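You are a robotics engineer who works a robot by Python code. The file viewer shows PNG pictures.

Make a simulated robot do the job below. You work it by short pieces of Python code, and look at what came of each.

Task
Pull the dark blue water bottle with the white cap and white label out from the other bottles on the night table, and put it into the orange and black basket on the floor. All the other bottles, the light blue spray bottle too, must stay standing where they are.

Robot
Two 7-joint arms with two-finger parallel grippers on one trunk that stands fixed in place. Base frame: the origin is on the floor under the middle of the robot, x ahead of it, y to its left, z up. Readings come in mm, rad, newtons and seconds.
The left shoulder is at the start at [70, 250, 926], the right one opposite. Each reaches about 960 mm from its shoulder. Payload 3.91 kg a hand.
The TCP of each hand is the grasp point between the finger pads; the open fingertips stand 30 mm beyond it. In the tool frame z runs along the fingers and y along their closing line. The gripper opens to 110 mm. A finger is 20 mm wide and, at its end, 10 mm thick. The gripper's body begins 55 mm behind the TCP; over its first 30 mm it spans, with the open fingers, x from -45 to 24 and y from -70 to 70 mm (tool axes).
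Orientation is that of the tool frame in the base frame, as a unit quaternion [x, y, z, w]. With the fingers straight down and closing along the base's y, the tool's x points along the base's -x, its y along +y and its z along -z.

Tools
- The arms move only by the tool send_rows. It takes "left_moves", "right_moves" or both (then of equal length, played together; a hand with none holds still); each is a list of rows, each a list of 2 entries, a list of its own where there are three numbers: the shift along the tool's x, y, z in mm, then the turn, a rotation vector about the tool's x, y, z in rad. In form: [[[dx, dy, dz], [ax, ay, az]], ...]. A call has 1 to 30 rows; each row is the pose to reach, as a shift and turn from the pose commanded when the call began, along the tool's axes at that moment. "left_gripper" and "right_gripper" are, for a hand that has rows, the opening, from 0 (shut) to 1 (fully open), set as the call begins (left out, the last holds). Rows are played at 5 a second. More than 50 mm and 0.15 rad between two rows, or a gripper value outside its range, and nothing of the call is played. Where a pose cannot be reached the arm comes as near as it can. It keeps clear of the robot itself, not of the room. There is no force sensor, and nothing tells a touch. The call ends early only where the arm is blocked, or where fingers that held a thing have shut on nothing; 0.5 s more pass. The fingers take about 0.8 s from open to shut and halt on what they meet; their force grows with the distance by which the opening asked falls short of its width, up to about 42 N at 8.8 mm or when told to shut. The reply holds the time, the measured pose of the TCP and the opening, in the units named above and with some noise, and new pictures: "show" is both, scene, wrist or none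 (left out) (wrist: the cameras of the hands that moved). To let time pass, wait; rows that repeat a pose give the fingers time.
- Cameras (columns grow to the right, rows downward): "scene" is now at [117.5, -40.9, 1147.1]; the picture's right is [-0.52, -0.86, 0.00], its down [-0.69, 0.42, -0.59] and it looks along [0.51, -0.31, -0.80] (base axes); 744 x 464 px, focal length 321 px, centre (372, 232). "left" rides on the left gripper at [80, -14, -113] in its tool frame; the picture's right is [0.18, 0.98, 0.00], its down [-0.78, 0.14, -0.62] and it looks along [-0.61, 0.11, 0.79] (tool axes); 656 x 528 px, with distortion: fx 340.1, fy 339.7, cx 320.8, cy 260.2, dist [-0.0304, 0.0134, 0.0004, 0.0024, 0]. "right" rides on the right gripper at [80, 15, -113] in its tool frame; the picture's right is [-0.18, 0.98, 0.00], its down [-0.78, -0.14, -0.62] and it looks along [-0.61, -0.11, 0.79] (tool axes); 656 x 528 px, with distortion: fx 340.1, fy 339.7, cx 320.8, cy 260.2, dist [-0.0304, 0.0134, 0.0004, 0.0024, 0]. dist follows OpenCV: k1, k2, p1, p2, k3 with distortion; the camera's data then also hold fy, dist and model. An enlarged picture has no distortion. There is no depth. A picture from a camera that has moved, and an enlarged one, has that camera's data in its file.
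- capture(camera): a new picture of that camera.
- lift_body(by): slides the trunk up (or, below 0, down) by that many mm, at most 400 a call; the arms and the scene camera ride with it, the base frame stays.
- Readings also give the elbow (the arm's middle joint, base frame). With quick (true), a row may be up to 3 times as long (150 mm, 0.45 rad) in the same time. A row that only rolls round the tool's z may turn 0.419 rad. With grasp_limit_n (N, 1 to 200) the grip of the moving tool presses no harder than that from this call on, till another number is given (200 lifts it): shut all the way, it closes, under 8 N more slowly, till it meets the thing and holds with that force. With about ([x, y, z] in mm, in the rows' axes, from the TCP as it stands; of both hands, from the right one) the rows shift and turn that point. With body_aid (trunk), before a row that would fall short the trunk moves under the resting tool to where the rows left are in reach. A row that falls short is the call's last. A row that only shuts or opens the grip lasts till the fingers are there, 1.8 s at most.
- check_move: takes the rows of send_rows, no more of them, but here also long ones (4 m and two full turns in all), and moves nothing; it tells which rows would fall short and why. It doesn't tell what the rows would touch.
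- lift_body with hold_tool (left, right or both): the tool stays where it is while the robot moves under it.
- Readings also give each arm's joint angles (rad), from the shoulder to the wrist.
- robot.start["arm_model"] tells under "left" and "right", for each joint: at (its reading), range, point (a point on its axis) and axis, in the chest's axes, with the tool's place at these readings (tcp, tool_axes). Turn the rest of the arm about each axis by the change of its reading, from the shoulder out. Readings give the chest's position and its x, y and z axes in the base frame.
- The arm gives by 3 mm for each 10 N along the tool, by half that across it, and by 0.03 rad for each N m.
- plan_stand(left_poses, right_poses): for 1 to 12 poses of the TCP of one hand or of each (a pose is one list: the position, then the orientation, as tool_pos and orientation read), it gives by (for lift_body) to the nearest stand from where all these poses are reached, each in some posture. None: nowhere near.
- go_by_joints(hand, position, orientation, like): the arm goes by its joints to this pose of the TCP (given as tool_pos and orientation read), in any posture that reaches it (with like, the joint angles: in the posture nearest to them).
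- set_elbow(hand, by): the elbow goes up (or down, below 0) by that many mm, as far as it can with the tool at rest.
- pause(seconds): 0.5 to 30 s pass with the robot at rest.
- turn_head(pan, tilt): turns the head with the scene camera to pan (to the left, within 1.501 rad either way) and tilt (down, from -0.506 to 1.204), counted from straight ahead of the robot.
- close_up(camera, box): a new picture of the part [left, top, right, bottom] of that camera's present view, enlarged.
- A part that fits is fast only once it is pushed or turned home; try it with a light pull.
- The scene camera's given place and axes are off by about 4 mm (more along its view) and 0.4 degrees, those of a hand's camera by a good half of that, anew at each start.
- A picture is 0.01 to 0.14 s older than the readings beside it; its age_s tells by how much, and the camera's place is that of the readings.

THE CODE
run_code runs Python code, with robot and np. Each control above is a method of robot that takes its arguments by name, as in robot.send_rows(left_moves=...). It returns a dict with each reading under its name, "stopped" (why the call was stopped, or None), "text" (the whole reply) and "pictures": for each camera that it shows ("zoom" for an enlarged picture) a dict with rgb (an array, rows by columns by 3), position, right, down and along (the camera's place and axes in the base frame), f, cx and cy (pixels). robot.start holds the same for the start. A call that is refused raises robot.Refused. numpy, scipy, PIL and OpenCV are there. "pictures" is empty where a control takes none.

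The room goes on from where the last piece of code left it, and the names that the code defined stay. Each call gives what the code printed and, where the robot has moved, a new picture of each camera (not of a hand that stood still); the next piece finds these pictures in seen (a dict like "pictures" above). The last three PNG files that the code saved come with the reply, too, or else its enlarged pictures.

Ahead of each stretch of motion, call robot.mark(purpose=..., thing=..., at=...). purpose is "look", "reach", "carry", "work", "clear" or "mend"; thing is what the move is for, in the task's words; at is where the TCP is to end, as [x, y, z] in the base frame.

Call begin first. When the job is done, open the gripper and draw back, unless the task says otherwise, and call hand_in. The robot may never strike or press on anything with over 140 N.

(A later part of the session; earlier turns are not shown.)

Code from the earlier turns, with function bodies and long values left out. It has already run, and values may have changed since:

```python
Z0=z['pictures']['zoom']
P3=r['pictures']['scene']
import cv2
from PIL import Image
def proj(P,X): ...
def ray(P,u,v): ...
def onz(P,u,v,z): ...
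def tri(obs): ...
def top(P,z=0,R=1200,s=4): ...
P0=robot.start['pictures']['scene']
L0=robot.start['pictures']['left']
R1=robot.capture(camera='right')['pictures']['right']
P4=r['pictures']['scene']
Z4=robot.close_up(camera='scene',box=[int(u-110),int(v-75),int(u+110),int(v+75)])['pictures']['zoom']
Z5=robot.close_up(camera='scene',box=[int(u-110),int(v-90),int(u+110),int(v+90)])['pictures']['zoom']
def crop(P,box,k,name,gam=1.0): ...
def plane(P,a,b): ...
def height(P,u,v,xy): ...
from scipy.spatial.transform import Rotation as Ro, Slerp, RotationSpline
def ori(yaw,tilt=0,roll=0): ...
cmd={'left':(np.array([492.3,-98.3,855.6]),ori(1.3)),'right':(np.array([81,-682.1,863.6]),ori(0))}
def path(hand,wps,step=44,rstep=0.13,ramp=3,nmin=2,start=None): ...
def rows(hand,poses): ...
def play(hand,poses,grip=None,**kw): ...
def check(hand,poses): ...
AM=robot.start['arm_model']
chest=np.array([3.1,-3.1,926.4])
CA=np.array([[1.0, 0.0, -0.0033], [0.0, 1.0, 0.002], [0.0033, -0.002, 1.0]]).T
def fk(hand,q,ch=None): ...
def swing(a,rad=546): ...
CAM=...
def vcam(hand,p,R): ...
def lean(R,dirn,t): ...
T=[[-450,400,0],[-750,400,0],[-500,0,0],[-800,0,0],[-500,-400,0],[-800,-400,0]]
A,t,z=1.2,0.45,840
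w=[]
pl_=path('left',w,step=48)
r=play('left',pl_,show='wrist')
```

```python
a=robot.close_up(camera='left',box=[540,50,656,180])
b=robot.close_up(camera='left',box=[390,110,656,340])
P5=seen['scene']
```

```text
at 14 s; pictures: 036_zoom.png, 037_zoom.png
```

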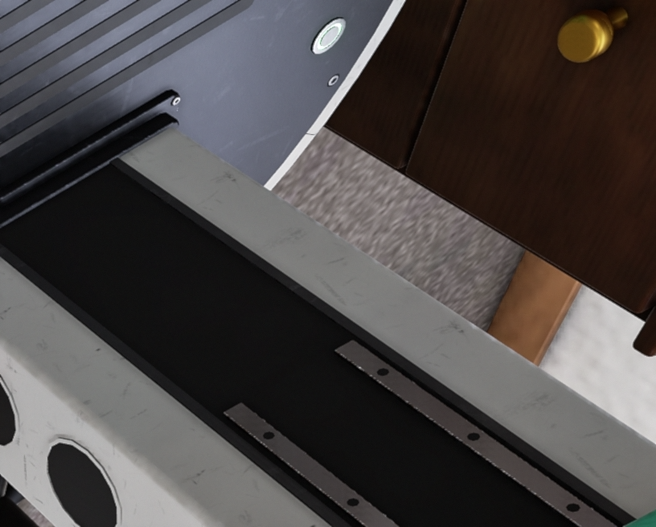

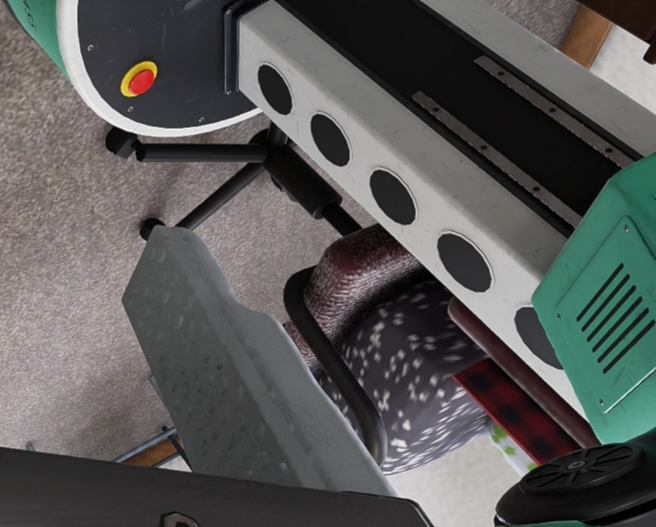

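```python
np.set_printoptions(precision=1,suppress=True)
def ony(P,u,v,y):
    d=ray(P,u,v);return P['position']+d*(y-P['position'][1])/d[1]
print('wall foot',onz(R1,225,10,0),onz(R1,300,280,0))
for y in (-780,-820,-860): print('curtain hem',ony(P3,650,143,y),ony(P3,385,126,y),'visible wall to',ony(P4,643,60,y),ony(P0,556,10,y))
for z in (550,650): print('folds',onz(R1,183,60,z),onz(R1,228,185,z),onz(R1,290,308,z))
for y in (-790,-830): print('post',ony(P4,553,105,y),ony(P4,597,20,y))
pr=path('right',[([250,-685,920],ori(0.1)),([425,-712,945],ori(0.35))])
check('right',pr)
p2=path('right',[([250,-685,920],ori(0.1)),([425,-712,945],ori(0.35)),([512,-748,900],ori(0.86)),([512,-748,826],ori(0.86))])
check('right',p2)
def ps(p,R): return list(map(float,p))+R.as_quat().tolist()
print(robot.plan_stand(right_poses=[ps([515,-250,240],ori(1.57)),ps([515,-250,600],ori(1.57))])['text'])
```

```text
wall foot [ -24.8 -891.     0. ] [ 825.5 -897.3    0. ]
curtain hem [-570.2 -780.   670.5] [  76.5 -780.   684.6] visible wall to [ 585.5 -780.   892.9] [ 585.5 -780.   878.6]
curtain hem [-606.1 -820.   643.2] [  77.5 -820.   658.1] visible wall to [ 609.9 -820.   879. ] [ 610.8 -820.   864. ]
curtain hem [-641.9 -860.   615.9] [  78.4 -860.   631.6] visible wall to [ 634.3 -860.   865.1] [ 636.1 -860.   849.5]
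folds [  22.9 -826.8  550. ] [ 175.1 -828.3  550. ] [ 422.8 -800.6  550. ]
folds [  17.3 -789.8  650. ] [ 134.1 -790.9  650. ] [ 323.9 -769.7  650. ]
post [ 751.2 -790.   715.7] [ 735.5 -790.   922.9]
post [ 783.9 -830.   692.7] [ 767.4 -830.   910.8]
11 every row is in reach
16 every row is in reach
by: -100.0
at 14 s; pictures: scene
```

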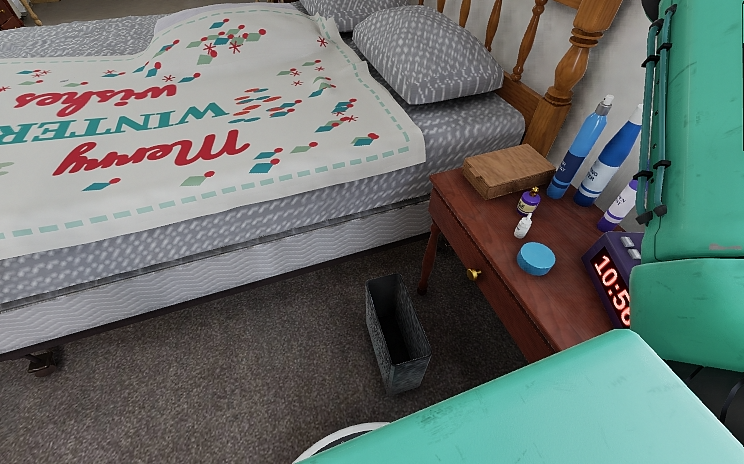

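```python
def onx(P,u,v,x):
    d=ray(P,u,v);return P['position']+d*(x-P['position'][0])/d[0]
print([onx(P0,*p,470) for p in ((196,93),(205,122),(200,130),(315,105),(303,92))])
print([ony(P3,*p,-640) for p in ((360,20),(403,25),(455,5))])
pr=path('right',[([250,-660,925],ori(0.0)),([450,-665,955],ori(0.0))])
robot.mark(purpose='reach',thing='dark blue water bottle',at=[512,-748,826])
r=play('right',pr,grip=0.62,show='both');print(r['text']);R2=r['pictures']['right'];P6=r['pictures']['scene']
```

```text
[array([470. , -47. , 969.9]), array([470. , -42.7, 937.8]), array([470. , -34.4, 930.7]), array([ 470. , -170.3,  916.7]), array([ 470. , -157.9,  937.7])]
[array([ 118.2, -640. ,  961.7]), array([  51.4, -640. ,  956.7]), array([ -22.7, -640. ,  984.9])]
t: 17.3
left_tool_pos: [552.6, 523.4, 840.5]
left_orientation: [0.925, -0.307, -0.157, 0.158]
left_gripper_width: 109.9
left_joint angles: [2.004, 1.1, -1.99, 1.29, 2.04, -1.953, 2.709]
left_elbow: [253.6, 600.6, 1002.6]
right_tool_pos: [447.5, -664.6, 957.8]
right_orientation: [0.0, 1.0, 0.0, -0.001]
right_gripper_width: 67.9
right_joint angles: [1.937, 0.087, 1.374, 1.454, 1.222, 1.766, 1.532]
right_elbow: [441.7, -303.6, 1069.9]
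right joints allow a turn about the tool's z of: [1.396, -5.411]
trunk travel left (down, up): [-361.0, 579.0]
chest position: [3.8, 0.8, 925.0]
chest axes: [[1.0, 0.0, -0.0038], [0.0, 1.0, -0.0006], [0.0038, 0.0006, 1.0]]
head pan, tilt: [-0.351, 0.85]
at 17 s; pictures: scene, right
```

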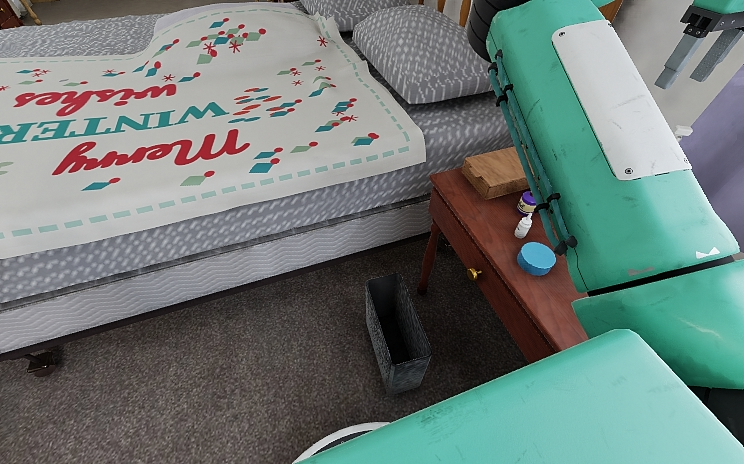

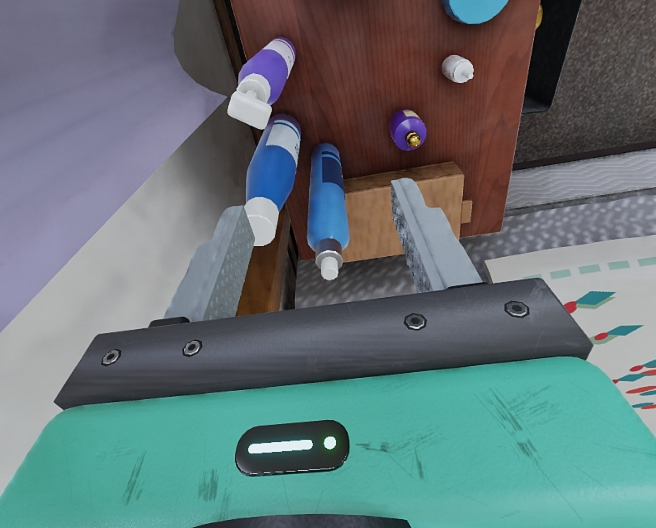

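```python
ZA=robot.close_up(camera='right',box=[190,20,400,290])['pictures']['zoom']
ZB=robot.close_up(camera='right',box=[225,175,360,290])['pictures']['zoom']
ZC=robot.close_up(camera='scene',box=[600,0,744,170])['pictures']['zoom']
```

```text
at 17 s; pictures: 044_zoom.png, 045_zoom.png, 046_zoom.png
```

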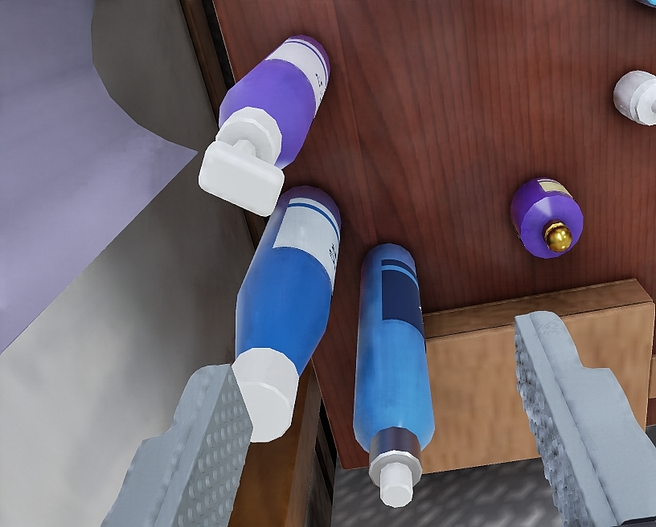

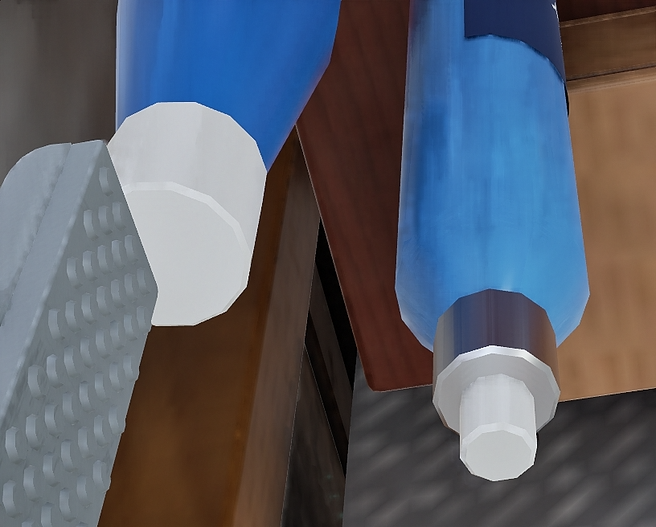

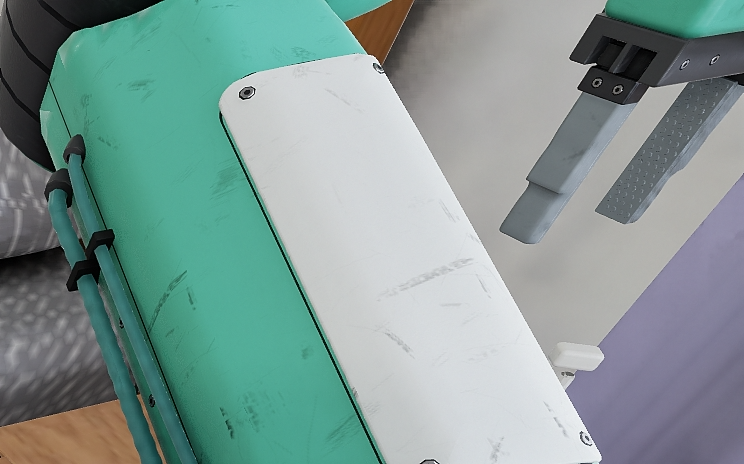

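```python
print('spray top',tri([(ZB,498,455),(Z5,399,52),(Z0,401,46)]))
print('water top',tri([(ZB,172,256),(Z5,484,77)]))
print('purple top',tri([(ZA,241,180),(ZC,580,351)]))
print('perfume',tri([(ZA,560,240),(Z5,205,295)]))
print('drops',tri([(R2,471,76),(Z5,192,354)]))
print('table corner',tri([(R2,501,232),(P4,430,176),(L0,63,236)]))
for z in (580,590): print(z,'corner',onz(R2,501,232,z),onz(R2,541,0,z),onz(ZB,370,391,z),'bases',onz(ZA,309,216,z),onz(ZA,388,272,z),onz(ZA,305,61,z))
# curtain edge as vertical line
a=plane(R2,(226,97),(0,331));b=plane(ZC,(600,343),(744,173))
for z in (700,950): print('curtain edge',np.linalg.solve([a[0][:2],b[0][:2]],[a[1]-a[0][2]*z,b[1]-b[0][2]*z]))
for z in (630,660):print('hem',onz(R2,226,97,z),onz(R2,174,45,z),onz(R2,178,0,z))
print('fingertips',proj(ZC,[[447.5,-664.6+34+5,927.8],[447.5,-664.6-34-5,927.8]])[0])
```

```text
spray top (array([ 543.7, -676.4,  856.2]), [3.0609847011198874, 1.6660547256826004, 1.4230038382597834])
water top (array([ 502.7, -725.3,  845.4]), [0.6258622089355151, 0.6258622089354385])
purple top (array([ 411.6, -703. ,  854. ]), [0.5650261866739331, 0.5650261866739806])
perfume (array([ 518.6, -565.5,  666.5]), [1.2689668597314108, 1.2689668597315609])
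drops (array([ 459.1, -505.1,  669. ]), [0.16774171243561137, 0.1677417124354229])
table corner (array([ 721.6, -411.7,  596.4]), [2.883664136163687, 2.931900639753028, 2.4507539773003577])
580 corner [ 737.4 -401.8  580. ] [ 412.  -400.1  580. ] [ 736.2 -753.9  580. ] bases [ 501.7 -727.6  580. ] [ 553.5 -677.9  580. ] [ 407.1 -706.4  580. ]
590 corner [ 729.9 -406.9  590. ] [ 411.1 -405.2  590. ] [ 728.7 -751.8  590. ] bases [ 498.9 -726.   590. ] [ 549.7 -677.3  590. ] [ 406.3 -705.3  590. ]
curtain edge [ 438.1 -780.2]
curtain edge [ 426.1 -758.7]
hem [ 438. -780.  630.] [ 375.6 -818.9  630. ] [ 338.7 -797.4  630. ]
hem [ 433.2 -771.2  660. ] [ 375.  -807.5  660. ] [ 340.6 -787.5  660. ]
fingertips [[517.4 227.8]
 [613.8 207.7]]
at 17 s; pictures: none, as the robot has not moved
```

```python
def sync(hand,r): cmd[hand]=(np.array(r[hand+'_tool_pos']),Ro.from_quat(r[hand+'_orientation']))
sync('right',r)
pr=path('right',[([492,-713,928],ori(0.12)),([502.7,-725.3,898],ori(0.15))],step=36,ramp=2)
r=play('right',pr,grip=0.52,show='both');print(r['text']);R3=r['pictures']['right']
uv,_=proj(R3,[[502.7,-725.3,845]]);print(uv);u,v=uv[0]
ZD=robot.close_up(camera='right',box=[int(u-100),int(v-100),int(u+100),int(v+60)])['pictures']['zoom']
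```

```text
t: 18.9
left_tool_pos: [552.5, 523.2, 840.7]
left_orientation: [0.925, -0.307, -0.157, 0.158]
left_gripper_width: 109.9
left_joint angles: [2.004, 1.1, -1.99, 1.29, 2.04, -1.953, 2.71]
left_elbow: [253.6, 600.6, 1002.6]
right_tool_pos: [502.3, -726.8, 896.0]
right_orientation: [-0.072, 0.997, -0.001, 0.0]
right_gripper_width: 56.9
right_joint angles: [1.861, 0.241, 1.478, 1.185, 1.321, 1.693, 1.541]
right_elbow: [436.2, -365.3, 1037.3]
right joints allow a turn about the tool's z of: [1.396, -5.236]
trunk travel left (down, up): [-361.0, 579.0]
chest position: [3.9, 0.7, 925.1]
chest axes: [[1.0, 0.0, -0.0039], [0.0, 1.0, -0.0004], [0.0039, 0.0004, 1.0]]
head pan, tilt: [-0.351, 0.85]
[[322.2 190.8]]
at 19 s; pictures: scene, right, 048_zoom.png
```

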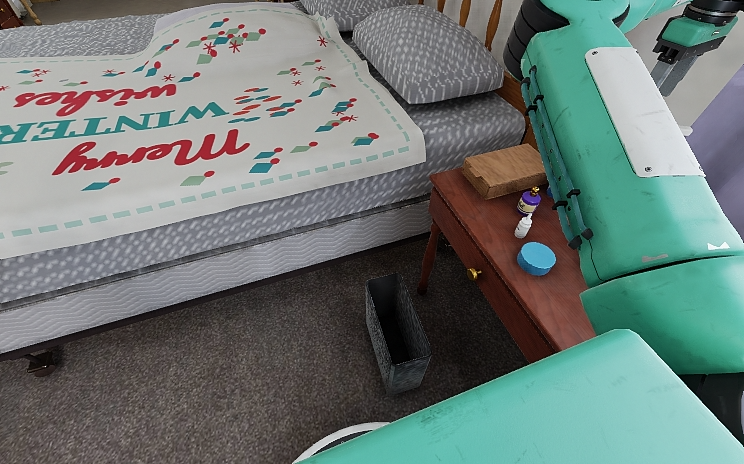

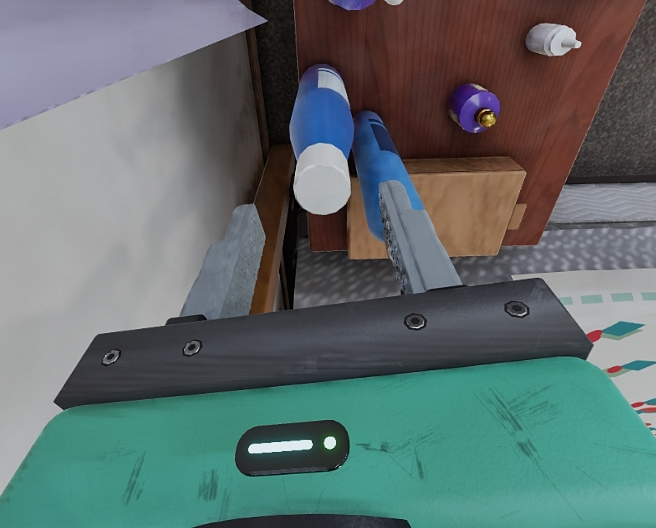

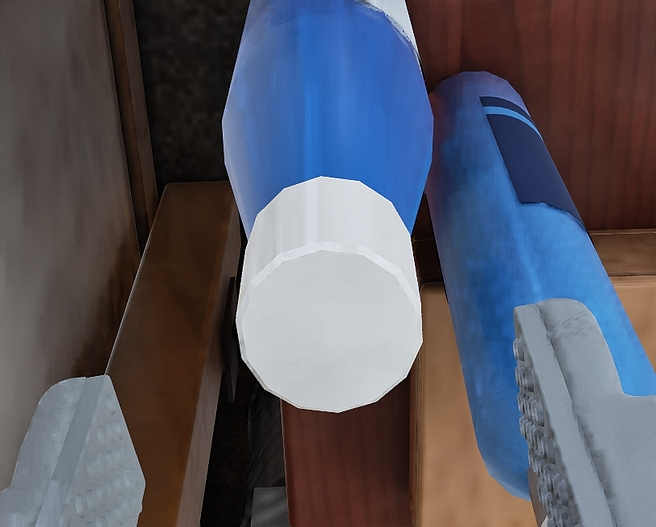

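```python
print(tri([(ZB,172,257),(ZD,330,330)]),tri([(ZB,172,257),(ZD,330,330),(Z5,484,77)]))
C=tri([(ZB,172,257),(ZD,330,330),(Z5,484,77)])[0]
print([onz(ZD,*p,C[2]-1) for p in ((237,322),(423,325),(332,412),(322,242))])
for z in (820,815):print([onz(ZD,*p,z) for p in ((246,245),(410,235),(322,177))])
print('perfume',tri([(ZA,560,240),(R3,488,119)]))
print('table corner',tri([(R2,501,232),(R3,537,245),(L0,63,236)]),tri([(R3,310,250),(ZB,370,391)]))
# fingertip check of the camera's mounting
Rr=Ro.from_quat(r['right_orientation']);p=np.array(r['right_tool_pos'])
print(proj(ZD,[p+Rr.apply([sx*10,sy*28.45,30]) for sy in(-1,1) for sx in (1,-1)])[0])
```

```text
(array([ 501.5, -725.2,  846.3]), [0.12574462580989548, 0.1257446258101951]) (array([ 502.4, -725.2,  845.4]), [0.3402649955847794, 0.5540748984837469, 0.8175092181541814])
[array([ 500.4, -740.2,  844.4]), array([ 501.9, -710.2,  844.4]), array([ 517.6, -725.4,  844.4]), array([ 487.4, -726. ,  844.4])]
[array([ 497.4, -740. ,  820. ]), array([ 496.5, -710.9,  820. ]), array([ 485.8, -726.1,  820. ])]
[array([ 499.4, -740.4,  815. ]), array([ 498.5, -710.6,  815. ]), array([ 487.5, -726.1,  815. ])]
perfume (array([ 519.9, -565. ,  666.4]), [0.052088135669017134, 0.0520881356690449])
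table corner (array([ 724. , -410.4,  595.5]), [1.4273002108582693, 1.2833391368631402, 2.6737360263979726]) (array([ 721.2, -749.7,  599.7]), [0.12388159537596473, 0.1238815953758861])
[[113.  367.5]
 [150.8 480.9]
 [508.1 302.6]
 [518.3 425. ]]
at 19 s; pictures: none, as the robot has not moved
```

```python
sync('right',r)
G=np.array([502,-725.3,845.5])
pr=path('right',[(G,ori(0.15))],step=22,ramp=2)
r=play('right',pr);print(r['right_tool_pos'],r['right_orientation'])
r=play('right',[cmd['right']],grip=0.0,show='both');print(r['text']);R4=r['pictures']['right'];rg=r
```

```text
[502.9, -724.5, 845.8] [-0.078, 0.997, -0.001, 0.0]
t: 21.6
left_tool_pos: [552.6, 523.3, 840.6]
left_orientation: [0.925, -0.307, -0.157, 0.158]
left_gripper_width: 109.9
left_joint angles: [2.004, 1.1, -1.99, 1.29, 2.04, -1.953, 2.709]
left_elbow: [253.6, 600.6, 1002.6]
right_tool_pos: [502.6, -724.0, 845.4]
right_orientation: [-0.077, 0.997, 0.002, 0.001]
right_gripper_width: 29.2
right_joint angles: [1.794, 0.227, 1.532, 1.243, 1.365, 1.634, 1.508]
right_elbow: [447.6, -360.1, 1013.6]
right joints allow a turn about the tool's z of: [1.396, -5.236]
trunk travel left (down, up): [-361.0, 579.0]
chest position: [3.9, 0.7, 925.1]
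chest axes: [[1.0, 0.0, -0.0038], [0.0, 1.0, -0.0004], [0.0038, 0.0004, 1.0]]
head pan, tilt: [-0.351, 0.85]
at 22 s; pictures: scene, right
```

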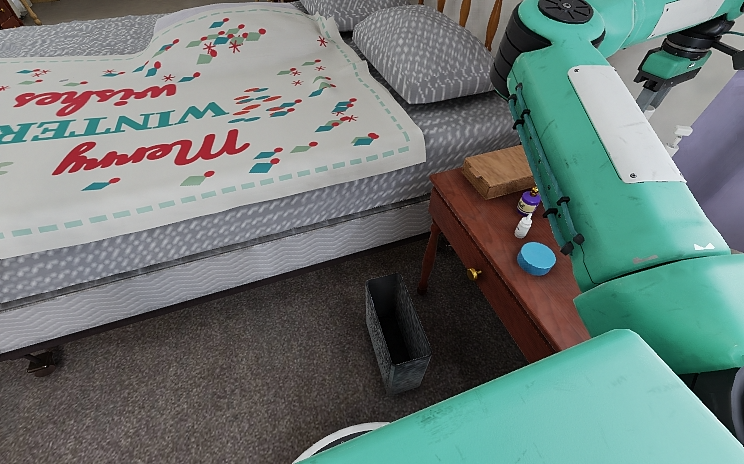

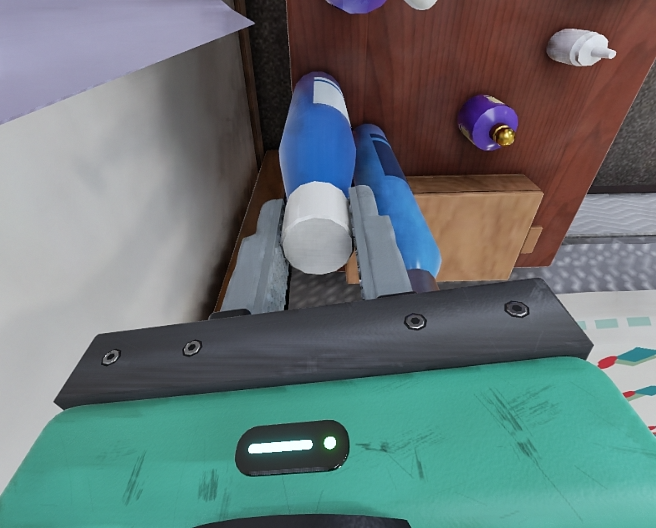

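```python
a=plane(R2,(226,97),(0,331));b=plane(R3,(267,21),(0,129))
for z in (700,950): print('curtain edge',np.linalg.solve([a[0][:2],b[0][:2]],[a[1]-a[0][2]*z,b[1]-b[0][2]*z]))
print('curtain corner',tri([(R2,226,97),(R3,267,21),(R4,254,23)]))
print('clock',onz(P4,608,233,700),onz(P4,583,259,600))
w1=[([500,-725.3,880],ori(0.15)),([488,-719,975],ori(0.15))]
w2=[([478,-690,985],ori(0.15)),([472,-620,985],ori(0.3)),([480,-480,975],ori(0.8)),([500,-350,930],ori(1.25)),([512,-255,830],ori(1.57))]
c=check('right',path('right',w1+w2,step=40))
robot.mark(purpose='carry',thing='dark blue water bottle',at=[512,-255,253])
pr=path('right',w1,step=24,ramp=3)
r=play('right',pr,show='both');print(r['text']);R5=r['pictures']['right']
```

```text
curtain edge [ 437.1 -778.4]
curtain edge [ 436.3 -777.3]
curtain corner (array([ 434.3, -770.5,  659.5]), [1.36221140161719, 0.6663020786486757, 0.6960681948737856])
clock [ 345.2 -578.4  700. ] [ 354.9 -591.1  600. ]
19 right hand would fall short: row 15, 16, 17, 18, 19 (row 15: the arm would meet the robot's body; short by 39.0 mm and 0.105 rad; another posture of the arm reaches the last pose; with body_aid the robot looks for a place from which the rows are in reach)
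t: 23.7
left_tool_pos: [552.8, 523.0, 840.7]
left_orientation: [0.925, -0.307, -0.157, 0.158]
left_gripper_width: 109.9
left_joint angles: [2.004, 1.1, -1.99, 1.29, 2.04, -1.953, 2.71]
left_elbow: [253.6, 600.6, 1002.6]
right_tool_pos: [489.1, -719.2, 975.7]
right_orientation: [-0.077, 0.997, 0.003, 0.0]
right_gripper_width: 29.2
right_joint angles: [1.969, 0.246, 1.389, 1.127, 1.253, 1.805, 1.541]
right_elbow: [419.3, -364.9, 1076.3]
right joints allow a turn about the tool's z of: [1.396, -5.236]
trunk travel left (down, up): [-361.0, 579.0]
chest position: [4.1, 0.4, 925.0]
chest axes: [[1.0, 0.0, -0.0041], [0.0, 1.0, -0.0001], [0.0041, 0.0001, 1.0]]
head pan, tilt: [-0.351, 0.85]
at 24 s; pictures: scene, right
```

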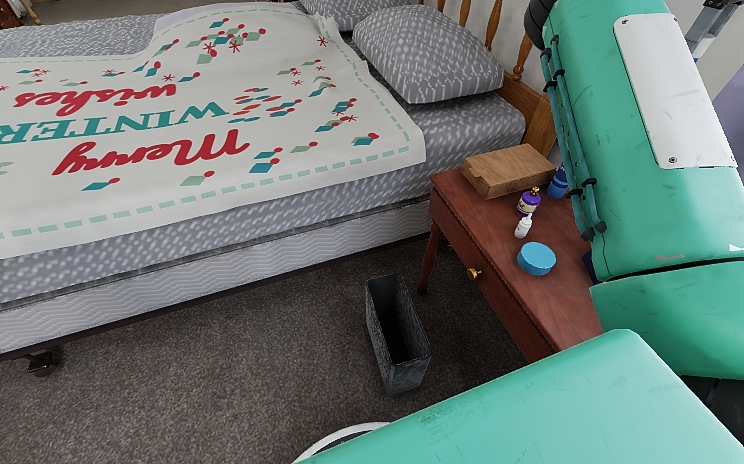

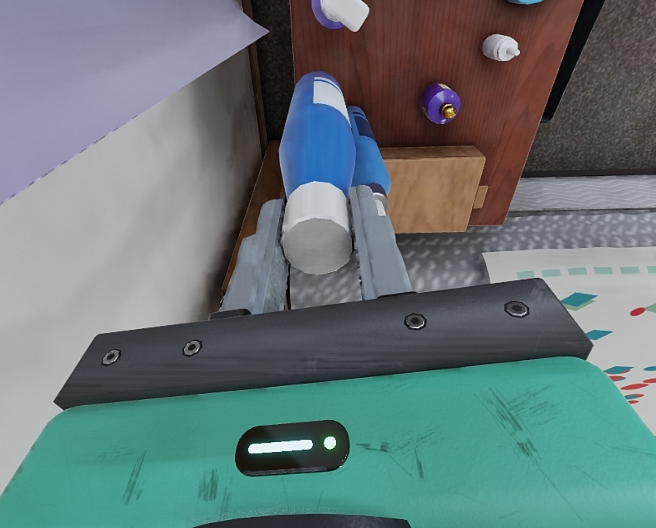

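```python
np.set_printoptions(precision=2,suppress=True)
base=[([478,-690,985],ori(0.15)),([475,-620,985],ori(0.2))]
for name,w in dict(
 a=[([520,-480,970],ori(0.6)),([560,-350,920],ori(1.1)),([570,-255,800],ori(1.57))],
 b=[([520,-480,970],ori(0.3)),([560,-350,920],ori(0.4)),([570,-255,800],ori(0.5))],
 c=[([520,-480,970],ori(0.6)),([560,-350,900],ori(1.1)),([570,-310,750],ori(1.4)),([570,-255,600],ori(1.57))],
 d=[([500,-480,970],ori(0.6)),([530,-350,900],ori(1.1)),([540,-300,750],ori(1.4)),([540,-255,600],ori(1.57))],
 e=[([500,-480,970],ori(0.6)),([515,-350,900],ori(1.1)),([515,-300,750],ori(1.4)),([515,-255,600],ori(1.57))],
 ).items():
    print(name,end=' ');check('right',path('right',base+w,step=40))
from scipy.optimize import least_squares
def ik(hand,p,R,q0,ch=None,fix=None):
    lo,hi=np.array(AM[hand]['range']).T
    def f(q):
        a,b,_=fk(hand,q,ch);e=np.r_[(a-p)/100,(b.inv()*R).as_rotvec()*3,1e-3*(q-q0)]
        return e if fix is None else np.r_[e,3*(q[fix[0]]-fix[1])]
    s=least_squares(f,np.clip(q0,lo+1e-3,hi-1e-3),bounds=(lo,hi));return s.x,np.linalg.norm(s.fun[:6])
q=np.array(r['right_joint angles'])
for p,dz in (([530,-255,830],0),([530,-255,600],0),([530,-255,253],-250)):
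    q0=q.copy()
    for j3 in (1.2,0.9,0.6,0.3,0,-0.4):
        ch=chest+[0,0,dz]
        q0,e=ik('right',np.array(p),ori(1.57),q0,ch,fix=(2,j3));print(p,q0,round(e,3),fk('right',q0,ch)[2][3])
```

```text
a 17 right hand would fall short: row 12, 13, 14, 15, 16, 17 (row 12: the arm would meet the robot's body; short by 8.0 mm and 0.035 rad; another posture of the arm reaches the last pose; with body_aid the robot looks for a place from which the rows are in reach)
b 16 right hand would fall short: row 12, 13, 14, 15, 16 (row 12: the arm would meet the robot's body; short by 37.0 mm and 0.035 rad; another posture of the arm reaches the last pose; with body_aid the robot looks for a place from which the rows are in reach)
c 21 right hand would fall short: row 12, 13, 14, 15, 16, 17, 18, 19, 20, 21 (row 12: the arm would meet the robot's body; short by 14.0 mm and 0.052 rad; another posture of the arm reaches the last pose; with body_aid the robot looks for a place from which the rows are in reach)
d 21 right hand would fall short: row 12, 13, 14, 15, 16, 17, 18, 19, 20, 21 (row 12: the arm would meet the robot's body; short by 21.0 mm and 0.07 rad; another posture of the arm reaches the last pose; with body_aid the robot looks for a place from which the rows are in reach)
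e 20 right hand would fall short: row 11, 12, 13, 14, 15, 16, 17, 18, 19, 20 (row 11: the arm would meet the robot's body; short by 9.0 mm and 0.035 rad; another posture of the arm reaches the last pose; with body_aid the robot looks for a place from which the rows are in reach)
[530, -255, 830] [ 1.47 -0.4   1.19  1.52  1.67  2.01  0.48] 1.676 [ 444.24 -112.09  896.12]
[530, -255, 830] [ 1.23 -0.4   0.89  1.62  1.89  2.01  0.55] 1.665 [ 426.36 -109.24  811.86]
[530, -255, 830] [ 0.96 -0.4   0.58  1.77  2.13  2.01  0.71] 1.632 [ 384.29 -105.06  726.22]
[530, -255, 830] [ 0.75 -0.4   0.34  1.92  2.27  2.01  0.87] 1.636 [ 336.01 -101.11  667.79]
[530, -255, 830] [ 0.6  -0.4   0.15  2.02  2.33  2.01  1.01] 1.728 [294.55 -97.75 632.85]
[530, -255, 830] [ 0.44 -0.4  -0.08  2.14  2.31  2.01  1.15] 1.987 [243.96 -93.6  602.33]
[530, -255, 600] [ 0.9  -0.4   1.02  1.58  2.23  2.01  0.65] 1.334 [ 371.18 -110.68  703.38]
[530, -255, 600] [ 0.68 -0.4   0.73  1.7   2.44  2.01  0.81] 0.925 [ 315.47 -107.27  645.01]
[530, -255, 600] [ 0.51 -0.4   0.5   1.82  2.54  2.01  0.96] 0.536 [ 266.37 -103.87  610.39]
[530, -255, 600] [ 0.39 -0.4   0.32  1.9   2.56  2.01  1.08] 0.39 [ 229.48 -100.79  591.65]
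[530, -255, 600] [ 0.28 -0.17  0.07  1.92  2.86  2.01  1.39] 0.678 [ 198.48 -183.7   553.51]
[530, -255, 600] [ 0.24 -0.05 -0.17  1.94  2.86  2.01  1.61] 1.06 [ 185.55 -226.97  544.08]
[530, -255, 253] [ 0.8  -0.4   1.06  1.42  2.32  1.79  0.75] 1.223 [ 344.91 -111.07  421.53]
[530, -255, 253] [ 0.56 -0.4   0.74  1.61  2.54  1.9   0.88] 0.768 [ 281.9  -107.42  368.89]
[530, -255, 253] [ 0.41 -0.4   0.52  1.73  2.61  1.92  1.01] 0.303 [ 235.56 -104.14  343.11]
[530, -255, 253] [ 0.3  -0.31  0.3   1.78  2.73  1.97  1.2 ] 0.0 [ 202.87 -134.37  317.51]
[530, -255, 253] [ 0.25 -0.16  0.07  1.79  2.86  2.01  1.42] 0.286 [ 187.7  -190.18  298.87]
[530, -255, 253] [ 0.22 -0.04 -0.18  1.81  2.86  2.01  1.64] 0.863 [ 175.41 -230.15  290.97]
at 24 s; pictures: scene
```

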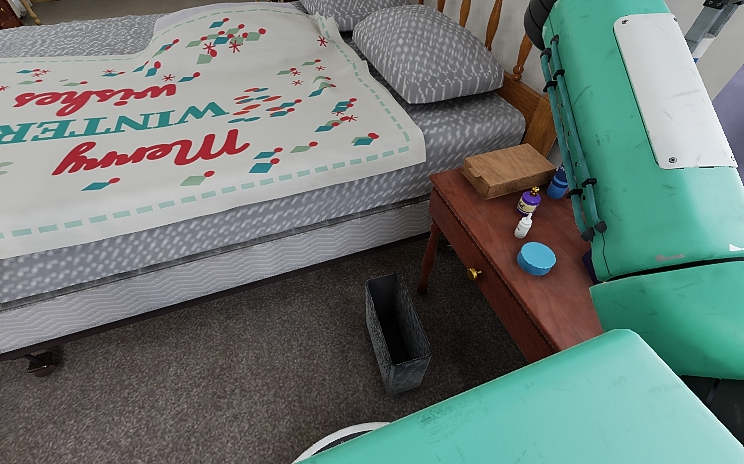

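```python
for p,yaw,dz in (([489,-719,975],.15,0),([475,-620,985],.2,0),([520,-480,970],.6,0),([560,-350,920],1.1,0),([650,-350,900],1.1,0),([570,-255,830],1.57,0),([570,-255,600],1.57,0),([570,-255,253],1.57,0),([520,-255,253],1.57,0),([570,-255,253],1.57,-100)):
    q0=q.copy();print(p,dz)
    for j3 in (1.4,1.8,2.2,2.4,2.55):
        ch=chest+[0,0,dz]
        q0,e=ik('right',np.array(p),ori(yaw),q0,ch,fix=(2,j3));print('   ',q0,round(e,3),fk('right',q0,ch)[2][3].round())
```

```text
[489, -719, 975] 0
    [1.97 0.24 1.4  1.13 1.25 1.79 1.55] 0.0 [ 423. -365. 1078.]
    [2.25 0.25 1.8  1.13 0.81 1.53 1.71] 0.0 [ 370. -368. 1164.]
    [2.52 0.37 2.2  1.13 0.31 1.37 1.97] 0.0 [ 292. -410. 1220.]
    [2.65 0.47 2.4  1.13 0.03 1.34 2.13] 0.0 [ 250. -443. 1229.]
    [ 2.73  0.56  2.55  1.13 -0.18  1.35  2.26] 0.0 [ 220. -472. 1226.]
[475, -620, 985] 0
    [ 1.98 -0.02  1.4   1.46  1.17  1.78  1.43] 0.0 [ 436. -261. 1090.]
    [ 2.31 -0.01  1.8   1.46  0.81  1.49  1.62] 0.0 [ 370. -265. 1192.]
    [2.62 0.13 2.2  1.46 0.36 1.28 1.93] 0.0 [ 277. -319. 1263.]
    [2.76 0.26 2.4  1.46 0.08 1.24 2.14] 0.0 [ 226. -366. 1278.]
    [ 2.86  0.37  2.55  1.46 -0.14  1.24  2.31] 0.0 [ 188. -408. 1276.]
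[520, -480, 970] 0
    [ 1.92 -0.34  1.4   1.64  1.21  1.82  1.18] 0.0 [ 429. -135. 1060.]
    [ 2.22 -0.34  1.8   1.64  0.96  1.55  1.32] 0.0 [ 378. -138. 1157.]
    [ 2.52 -0.2   2.2   1.64  0.63  1.31  1.56] 0.0 [ 310. -186. 1241.]
    [ 2.65 -0.09  2.4   1.64  0.41  1.21  1.73] 0.0 [ 270. -230. 1273.]
    [2.74 0.03 2.55 1.64 0.21 1.16 1.89] 0.0 [ 240. -274. 1288.]
[560, -350, 920] 0
    [ 1.78 -0.4   1.36  1.5   1.38  1.99  0.9 ] 0.738 [ 437. -113. 1008.]
    [ 2.11 -0.4   1.85  1.51  1.08  1.68  1.  ] 0.703 [ 396. -113. 1114.]
    [ 2.4  -0.4   2.25  1.66  0.83  1.36  1.15] 0.273 [ 332. -109. 1194.]
    [ 2.51 -0.4   2.4   1.72  0.73  1.23  1.25] 0.005 [ 303. -107. 1219.]
    [ 2.59 -0.3   2.55  1.72  0.58  1.15  1.36] 0.0 [ 285. -143. 1247.]
[650, -350, 900] 0
    [ 1.73 -0.4   1.39  1.28  1.49  1.91  1.14] 0.337 [ 440. -113.  992.]
    [ 1.98 -0.4   1.81  1.29  1.19  1.66  1.19] 0.315 [ 416. -113. 1073.]
    [ 2.23 -0.4   2.2   1.42  0.92  1.39  1.28] 0.001 [ 374. -110. 1146.]
    [ 2.33 -0.31  2.4   1.42  0.74  1.28  1.38] 0.0 [ 358. -140. 1182.]
    [ 2.4  -0.23  2.55  1.42  0.58  1.21  1.48] 0.0 [ 347. -170. 1205.]
[570, -255, 830] 0
    [ 1.61 -0.4   1.37  1.31  1.58  2.01  0.66] 1.475 [ 445. -113.  945.]
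    [ 1.93 -0.4   1.89  1.35  1.21  1.72  0.69] 1.411 [ 423. -112. 1054.]
    [ 2.28 -0.4   2.37  1.62  0.93  1.31  0.75] 0.849 [ 363. -108. 1158.]
    [ 2.39 -0.4   2.53  1.71  0.84  1.16  0.83] 0.534 [ 336. -106. 1188.]
    [ 2.42 -0.4   2.57  1.72  0.82  1.12  0.86] 0.452 [ 330. -105. 1194.]
[570, -255, 600] 0
    [ 1.17 -0.4   1.34  1.28  1.94  1.78  0.73] 1.392 [ 418. -113.  786.]
    [ 1.49 -0.4   1.88  1.3   1.54  1.46  0.66] 1.355 [ 444. -113.  891.]
    [ 1.82 -0.4   2.36  1.57  1.3   1.05  0.58] 0.828 [ 436. -108. 1004.]
    [ 1.93 -0.4   2.52  1.67  1.22  0.87  0.61] 0.515 [ 425. -106. 1042.]
    [ 1.96 -0.4   2.57  1.69  1.2   0.82  0.63] 0.418 [ 421. -105. 1052.]
[570, -255, 253] 0
    [ 0.73 -0.4   1.4   0.89  2.11  1.    0.99] 0.173 [ 325. -113.  650.]
    [ 0.9  -0.4   1.8   0.89  1.82  0.84  0.9 ] 0.161 [ 362. -113.  690.]
    [ 1.08 -0.39  2.2   1.    1.58  0.65  0.8 ] 0.0 [ 395. -114.  738.]
    [ 1.15 -0.33  2.4   1.    1.4   0.55  0.82] 0.0 [ 413. -134.  756.]
    [ 1.19 -0.28  2.55  1.    1.23  0.48  0.86] 0.0 [ 425. -153.  768.]
[520, -255, 253] 0
    [ 0.68 -0.4   1.39  0.94  2.18  1.03  0.91] 0.454 [ 310. -113.  637.]
    [ 0.87 -0.4   1.81  0.95  1.9   0.87  0.81] 0.44 [ 353. -113.  680.]
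    [ 1.06 -0.4   2.22  1.09  1.71  0.66  0.64] 0.207 [ 391. -110.  734.]
    [ 1.16 -0.4   2.4   1.19  1.67  0.53  0.55] 0.0 [ 406. -108.  763.]
    [ 1.21 -0.34  2.55  1.19  1.55  0.44  0.54] 0.0 [ 421. -130.  778.]
[570, -255, 253] -100
    [ 0.85 -0.4   1.38  0.99  2.09  1.24  0.93] 0.675 [ 354. -113.  580.]
    [ 1.05 -0.4   1.82  1.    1.77  1.05  0.84] 0.659 [ 393. -113.  634.]
    [ 1.26 -0.4   2.25  1.17  1.55  0.8   0.71] 0.387 [ 423. -109.  702.]
    [ 1.37 -0.4   2.43  1.28  1.49  0.65  0.65] 0.153 [ 433. -107.  737.]
    [ 1.43 -0.38  2.55  1.33  1.42  0.54  0.64] 0.0 [ 439. -112.  759.]
at 24 s; pictures: none, as the robot has not moved
```

```python
def tx(yaw,t): return Ro.from_euler('y',t)*ori(yaw)   # wrist leans to +x, bottle foot to -x
print(tx(1.57,0.3).apply([0,0,1]))
def ck(w,step=48):
    pp=path('right',w,step=step,rstep=0.145)
    while len(pp)>30:
        step+=5;pp=path('right',w,step=step,rstep=0.2)
    t=robot.check_move(right_moves=rows('right',pp))['text']
    import re
    m=re.search(r'\(row (\d+)',t)
    print(len(pp),t[:40],'...',t[t.find('(row'):][:110] if m else '',pp[int(m.group(1))-1][0] if m else '')
for X,t in ((640,.2),(670,.3),(700,.3),(740,0),(780,0),(720,.4)):
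    w=base+[([X-90,-480,975],tx(0.7,t*.5)),([X,-350,900],tx(1.3,t)),([X,-265,720],tx(1.57,t)),([590+250*np.sin(t),-255,560],tx(1.57,t)),([590+110*np.sin(t*.7),-255,400],tx(1.57,t*.7)),([590,-255,255],tx(1.57,0))]
    print(X,t,end=': ');ck(w)
```

```text
[-0.3   0.   -0.96]
640 0.2: 26 right hand would fall short: row 13, 14, ... (row 13: the arm would meet the robot's body; short by 4.0 mm and 0.0 rad; another posture of the arm reaches  [ 640.   -295.62  816.95]
670 0.3: 27 every row is in reach ...  
700 0.3: 27 every row is in reach ...  
740 0: 29 right hand would fall short: row 19, 20, ... (row 19: the arm would meet the robot's body; short by 43.0 mm and 0.0 rad; another posture of the arm reaches [ 667.1  -257.81  642.53]
780 0: 30 right hand would fall short: row 20, 21, ... (row 20: the arm would meet the robot's body; short by 22.0 mm and 0.0 rad; another posture of the arm reaches [ 678.48 -257.41  637.92]
720 0.4: 28 every row is in reach ...
at 24 s; pictures: scene
```

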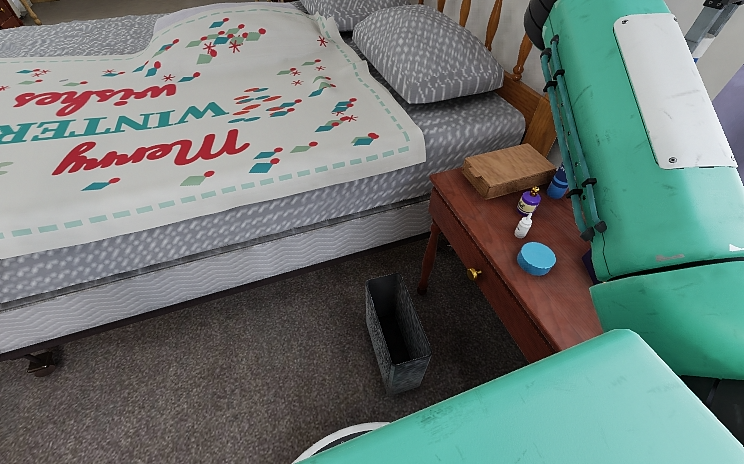

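```python
X,t=680,0.3
w=[([479,-692,985],ori(0.15)),([476,-625,985],ori(0.2)),([X-95,-480,975],tx(0.7,t*.5)),([X,-350,900],tx(1.3,t)),([X,-268,740],tx(1.57,t)),([672,-255,610],tx(1.57,t))]
pp=path('right',w,step=40,rstep=0.13,ramp=4)
P=np.array([cmd['right'][0]]+[p for p,_ in pp]);Pd=np.vstack([np.linspace(a,b,10) for a,b in zip(P[:-1],P[1:])])
print('gaps',np.linalg.norm(Pd[:,:2]-[545,-677],axis=1).min()-48,np.linalg.norm(Pd[:,:2]-[409,-704],axis=1).min()-48)
print(np.array([p+R.apply([0,0,250]) for p,R in pp]).round())
c=check('right',pp)
if 'every row is in reach' in c['text']:
    robot.mark(purpose='carry',thing='dark blue water bottle',at=[585,-255,253])
    r=play('right',pp,show='both');print(r['text']);R6=r['pictures']['right'];P7=r['pictures']['scene']
```

```text
gaps 18.871997439317553 22.9643929233401
[[ 484. -711.  729.]
 [ 479. -693.  735.]
 [ 477. -663.  735.]
 [ 476. -624.  735.]
 [ 479. -585.  734.]
 [ 495. -553.  733.]
 [ 515. -526.  732.]
 [ 536. -499.  730.]
 [ 552. -470.  727.]
 [ 570. -440.  719.]
 [ 587. -412.  707.]
 [ 602. -385.  691.]
 [ 608. -362.  672.]
 [ 606. -338.  648.]
 [ 606. -315.  616.]
 [ 606. -296.  582.]
 [ 606. -280.  546.]
 [ 606. -269.  508.]
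 [ 605. -263.  469.]
 [ 603. -258.  430.]
 [ 601. -256.  401.]
 [ 599. -255.  381.]
 [ 598. -255.  371.]]
23 every row is in reach
t: 29.5
left_tool_pos: [552.3, 524.8, 839.5]
left_orientation: [0.925, -0.308, -0.156, 0.159]
left_gripper_width: 109.9
left_joint angles: [2.004, 1.101, -1.99, 1.293, 2.039, -1.951, 2.712]
left_elbow: [250.9, 598.6, 1001.4]
right_tool_pos: [670.9, -252.4, 611.3]
right_orientation: [0.7, -0.698, -0.105, 0.106]
right_gripper_width: 29.2
right_joint angles: [1.78, -0.382, 2.421, 1.157, 0.85, 1.251, 1.122]
right_elbow: [440.7, -112.1, 991.6]
right joints allow a turn about the tool's z of: [1.92, -4.189]
trunk travel left (down, up): [-361.0, 579.0]
chest position: [3.1, 2.4, 926.5]
chest axes: [[1.0, 0.0, -0.0046], [0.0, 1.0, -0.0017], [0.0046, 0.0017, 1.0]]
head pan, tilt: [-0.351, 0.85]
at 29 s; pictures: scene, right
```

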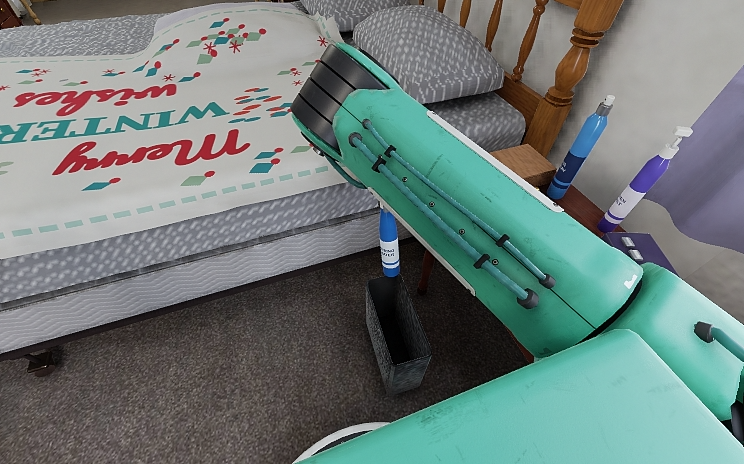

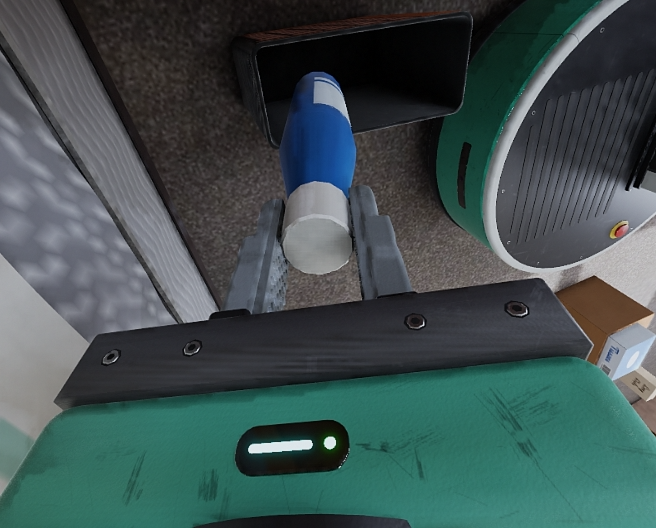

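```python
ZE=robot.close_up(camera='right',box=[215,0,495,200])['pictures']['zoom']
Image.fromarray((255*(ZE['rgb']/255.)**0.55).astype('u1')).save('ze.png')
ZF=robot.close_up(camera='scene',box=[300,200,500,400])['pictures']['zoom']
Image.fromarray((255*(ZF['rgb']/255.)**0.55).astype('u1')).save('zf.png')
```

```text
at 29 s; pictures: ze.png, zf.png
```

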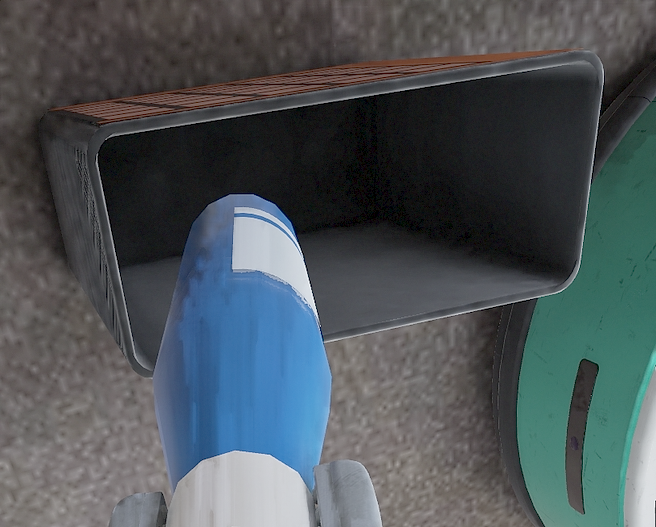

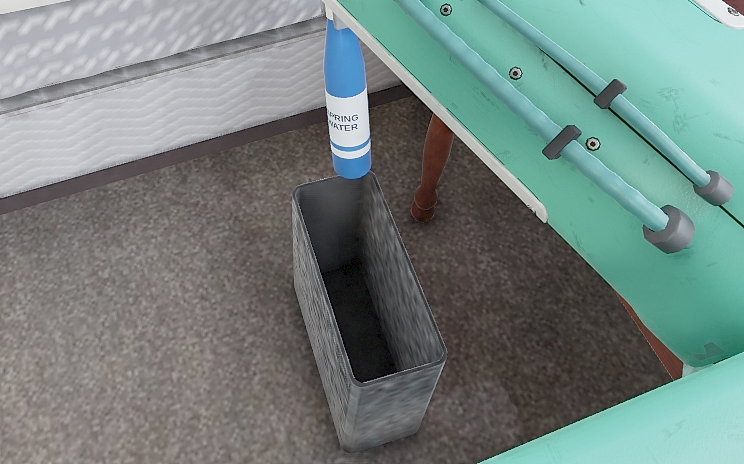

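```python
for n,a,b in (('far-right',(95,131),(379,70)),('near-right',(599,55),(479,321)),('near-left',(574,286),(359,356)),('far-left',(138,370),(277,93))):
    print(n,tri([(ZE,*a),(Z4,*b)]))
print('inner floor corner near-left',[onz(ZE,383,222,z) for z in (0,10,20)])
print('inner floor left edge',[onz(ZE,122,266,z) for z in (0,10,20)])
print('outer floor far-right',onz(ZE,42,115,0))
print('inner floor corner far-right',[onz(Z4,361,189,z) for z in (0,10,20)])
print('inner floor right edge',[onz(Z4,413,337,z) for z in (0,10,20)])
Rr=Ro.from_quat(r['right_orientation']);p=np.array(r['right_tool_pos'])
ZG=robot.close_up(camera='scene',box=[345,195,435,290])['pictures']['zoom']
im=ZG['rgb'].copy()
th=np.linspace(0,2*np.pi,40)
for L,rad in ((30,15),(247,24)):
    uv,_=proj(ZG,p+Rr.apply(np.c_[rad*np.cos(th),rad*np.sin(th),np.full(40,L)]));cv2.polylines(im,[uv.round().astype('i4')],True,(255,0,0),1)
Image.fromarray(im).save('len.png')
print('table z', tri([(R2,501,232),(R3,537,245),(R4,550,266),(R5,502,224),(L0,63,236),(P4,430,176)]))
```

```text
far-right (array([ 638.58, -307.78,  292.01]), [1.2087711071812408, 1.2087711071810254])
near-right (array([ 372.  , -288.  ,  288.36]), [0.49257443447458826, 0.4925744344745765])
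near-left (array([ 380.03, -176.96,  292.89]), [2.015313639888981, 2.015313639888948])
far-left (array([ 647.95, -199.08,  294.01]), [1.4803913900409804, 1.4803913900409302])
inner floor corner near-left [array([ 371.76, -173.27,    0.  ]), array([ 376.17, -175.46,   10.  ]), array([ 380.59, -177.66,   20.  ])]
inner floor left edge [array([ 610.14, -192.98,    0.  ]), array([ 611.26, -194.9 ,   10.  ]), array([ 612.37, -196.82,   20.  ])]
outer floor far-right [ 640.   -307.28    0.  ]
inner floor corner far-right [array([ 653.63, -310.92,    0.  ]), array([ 649.08, -308.48,   10.  ]), array([ 644.52, -306.04,   20.  ])]
inner floor right edge [array([ 462.79, -295.61,    0.  ]), array([ 459.89, -293.3 ,   10.  ]), array([ 456.99, -290.99,   20.  ])]
table z (array([ 722.55, -411.79,  596.88]), [1.9361682943028613, 1.639814139501515, 1.5896784651046965, 1.0851511001672183, 3.132547310016903, 3.560237185595386])
at 29 s; pictures: len.png
```

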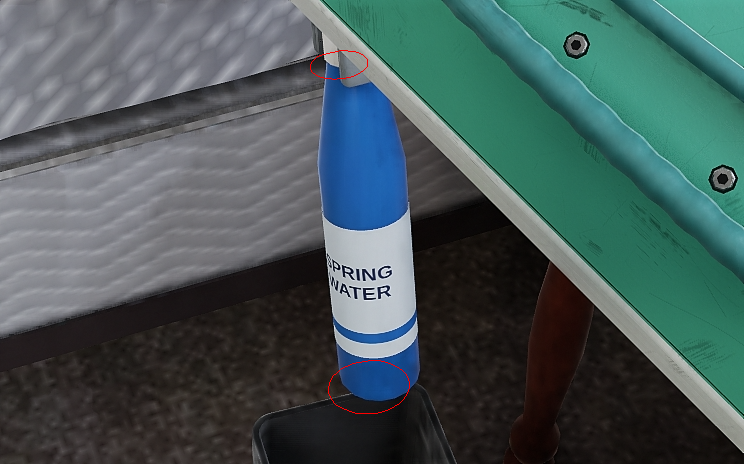

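```python
def avgzoom(cam,box,n=6):
    zs=[robot.close_up(camera=cam,box=box)['pictures']['zoom'] for _ in range(n)]
    Z=dict(zs[0]);Z['rgb']=np.mean([z['rgb'] for z in zs],0);return Z
def boost(Z,name,hi=60,lines=()):
    im=(255*np.clip(cv2.GaussianBlur(Z['rgb'].astype('f4'),(0,0),1.2)/hi,0,1)**0.6).astype('u1')
    for L,c in lines:
        uv,_=proj(Z,L);cv2.polylines(im,[uv.round().astype('i4')],True,c,1)
    Image.fromarray(im).save(name)
ZH=avgzoom('right',[320,0,480,140]);boost(ZH,'zh.png')
ZI=avgzoom('scene',[350,270,450,400]);boost(ZI,'zi.png')
sync('right',r)
w=[([645,-253,520],tx(1.55,0.28)),([602,-250,400],tx(1.52,0.17)),([576,-248,295],tx(1.5,0.02)),([575,-248,256],tx(1.5,0))]
pp=path('right',w,step=32,ramp=3);check('right',pp)
for p,R in pp:
    a=R.apply([0,0,1]);print(p.round(),(p+a*246).round(),(p+a*(291-p[2])/a[2]).round())
```

```text
14 every row is in reach
[ 668. -253.  601.] [ 596. -253.  366.] [ 573. -253.  291.]
[ 663. -253.  581.] [ 592. -253.  346.] [ 575. -253.  291.]
[ 655. -253.  552.] [ 585. -253.  316.] [ 578. -253.  291.]
[ 646. -253.  522.] [ 578. -253.  286.] [ 579. -253.  291.]
[ 636. -253.  493.] [ 574. -253.  255.] [ 583. -253.  291.]
[ 625. -252.  464.] [ 569. -252.  225.] [ 584. -252.  291.]
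[ 614. -251.  436.] [ 564. -251.  195.] [ 584. -251.  291.]
[ 604. -250.  406.] [ 561. -250.  164.] [ 583. -250.  291.]
[ 595. -249.  377.] [ 561. -249.  133.] [ 583. -249.  291.]
[ 586. -249.  347.] [ 562. -249.  103.] [ 580. -249.  291.]
[ 579. -248.  317.] [ 566. -248.   72.] [ 577. -248.  291.]
[ 576. -248.  287.] [ 572. -248.   41.] [ 576. -248.  291.]
[ 575. -248.  266.] [ 574. -248.   20.] [ 575. -248.  291.]
[ 575. -248.  256.] [ 575. -248.   10.] [ 575. -248.  291.]
at 29 s; pictures: scene, zh.png, zi.png
```

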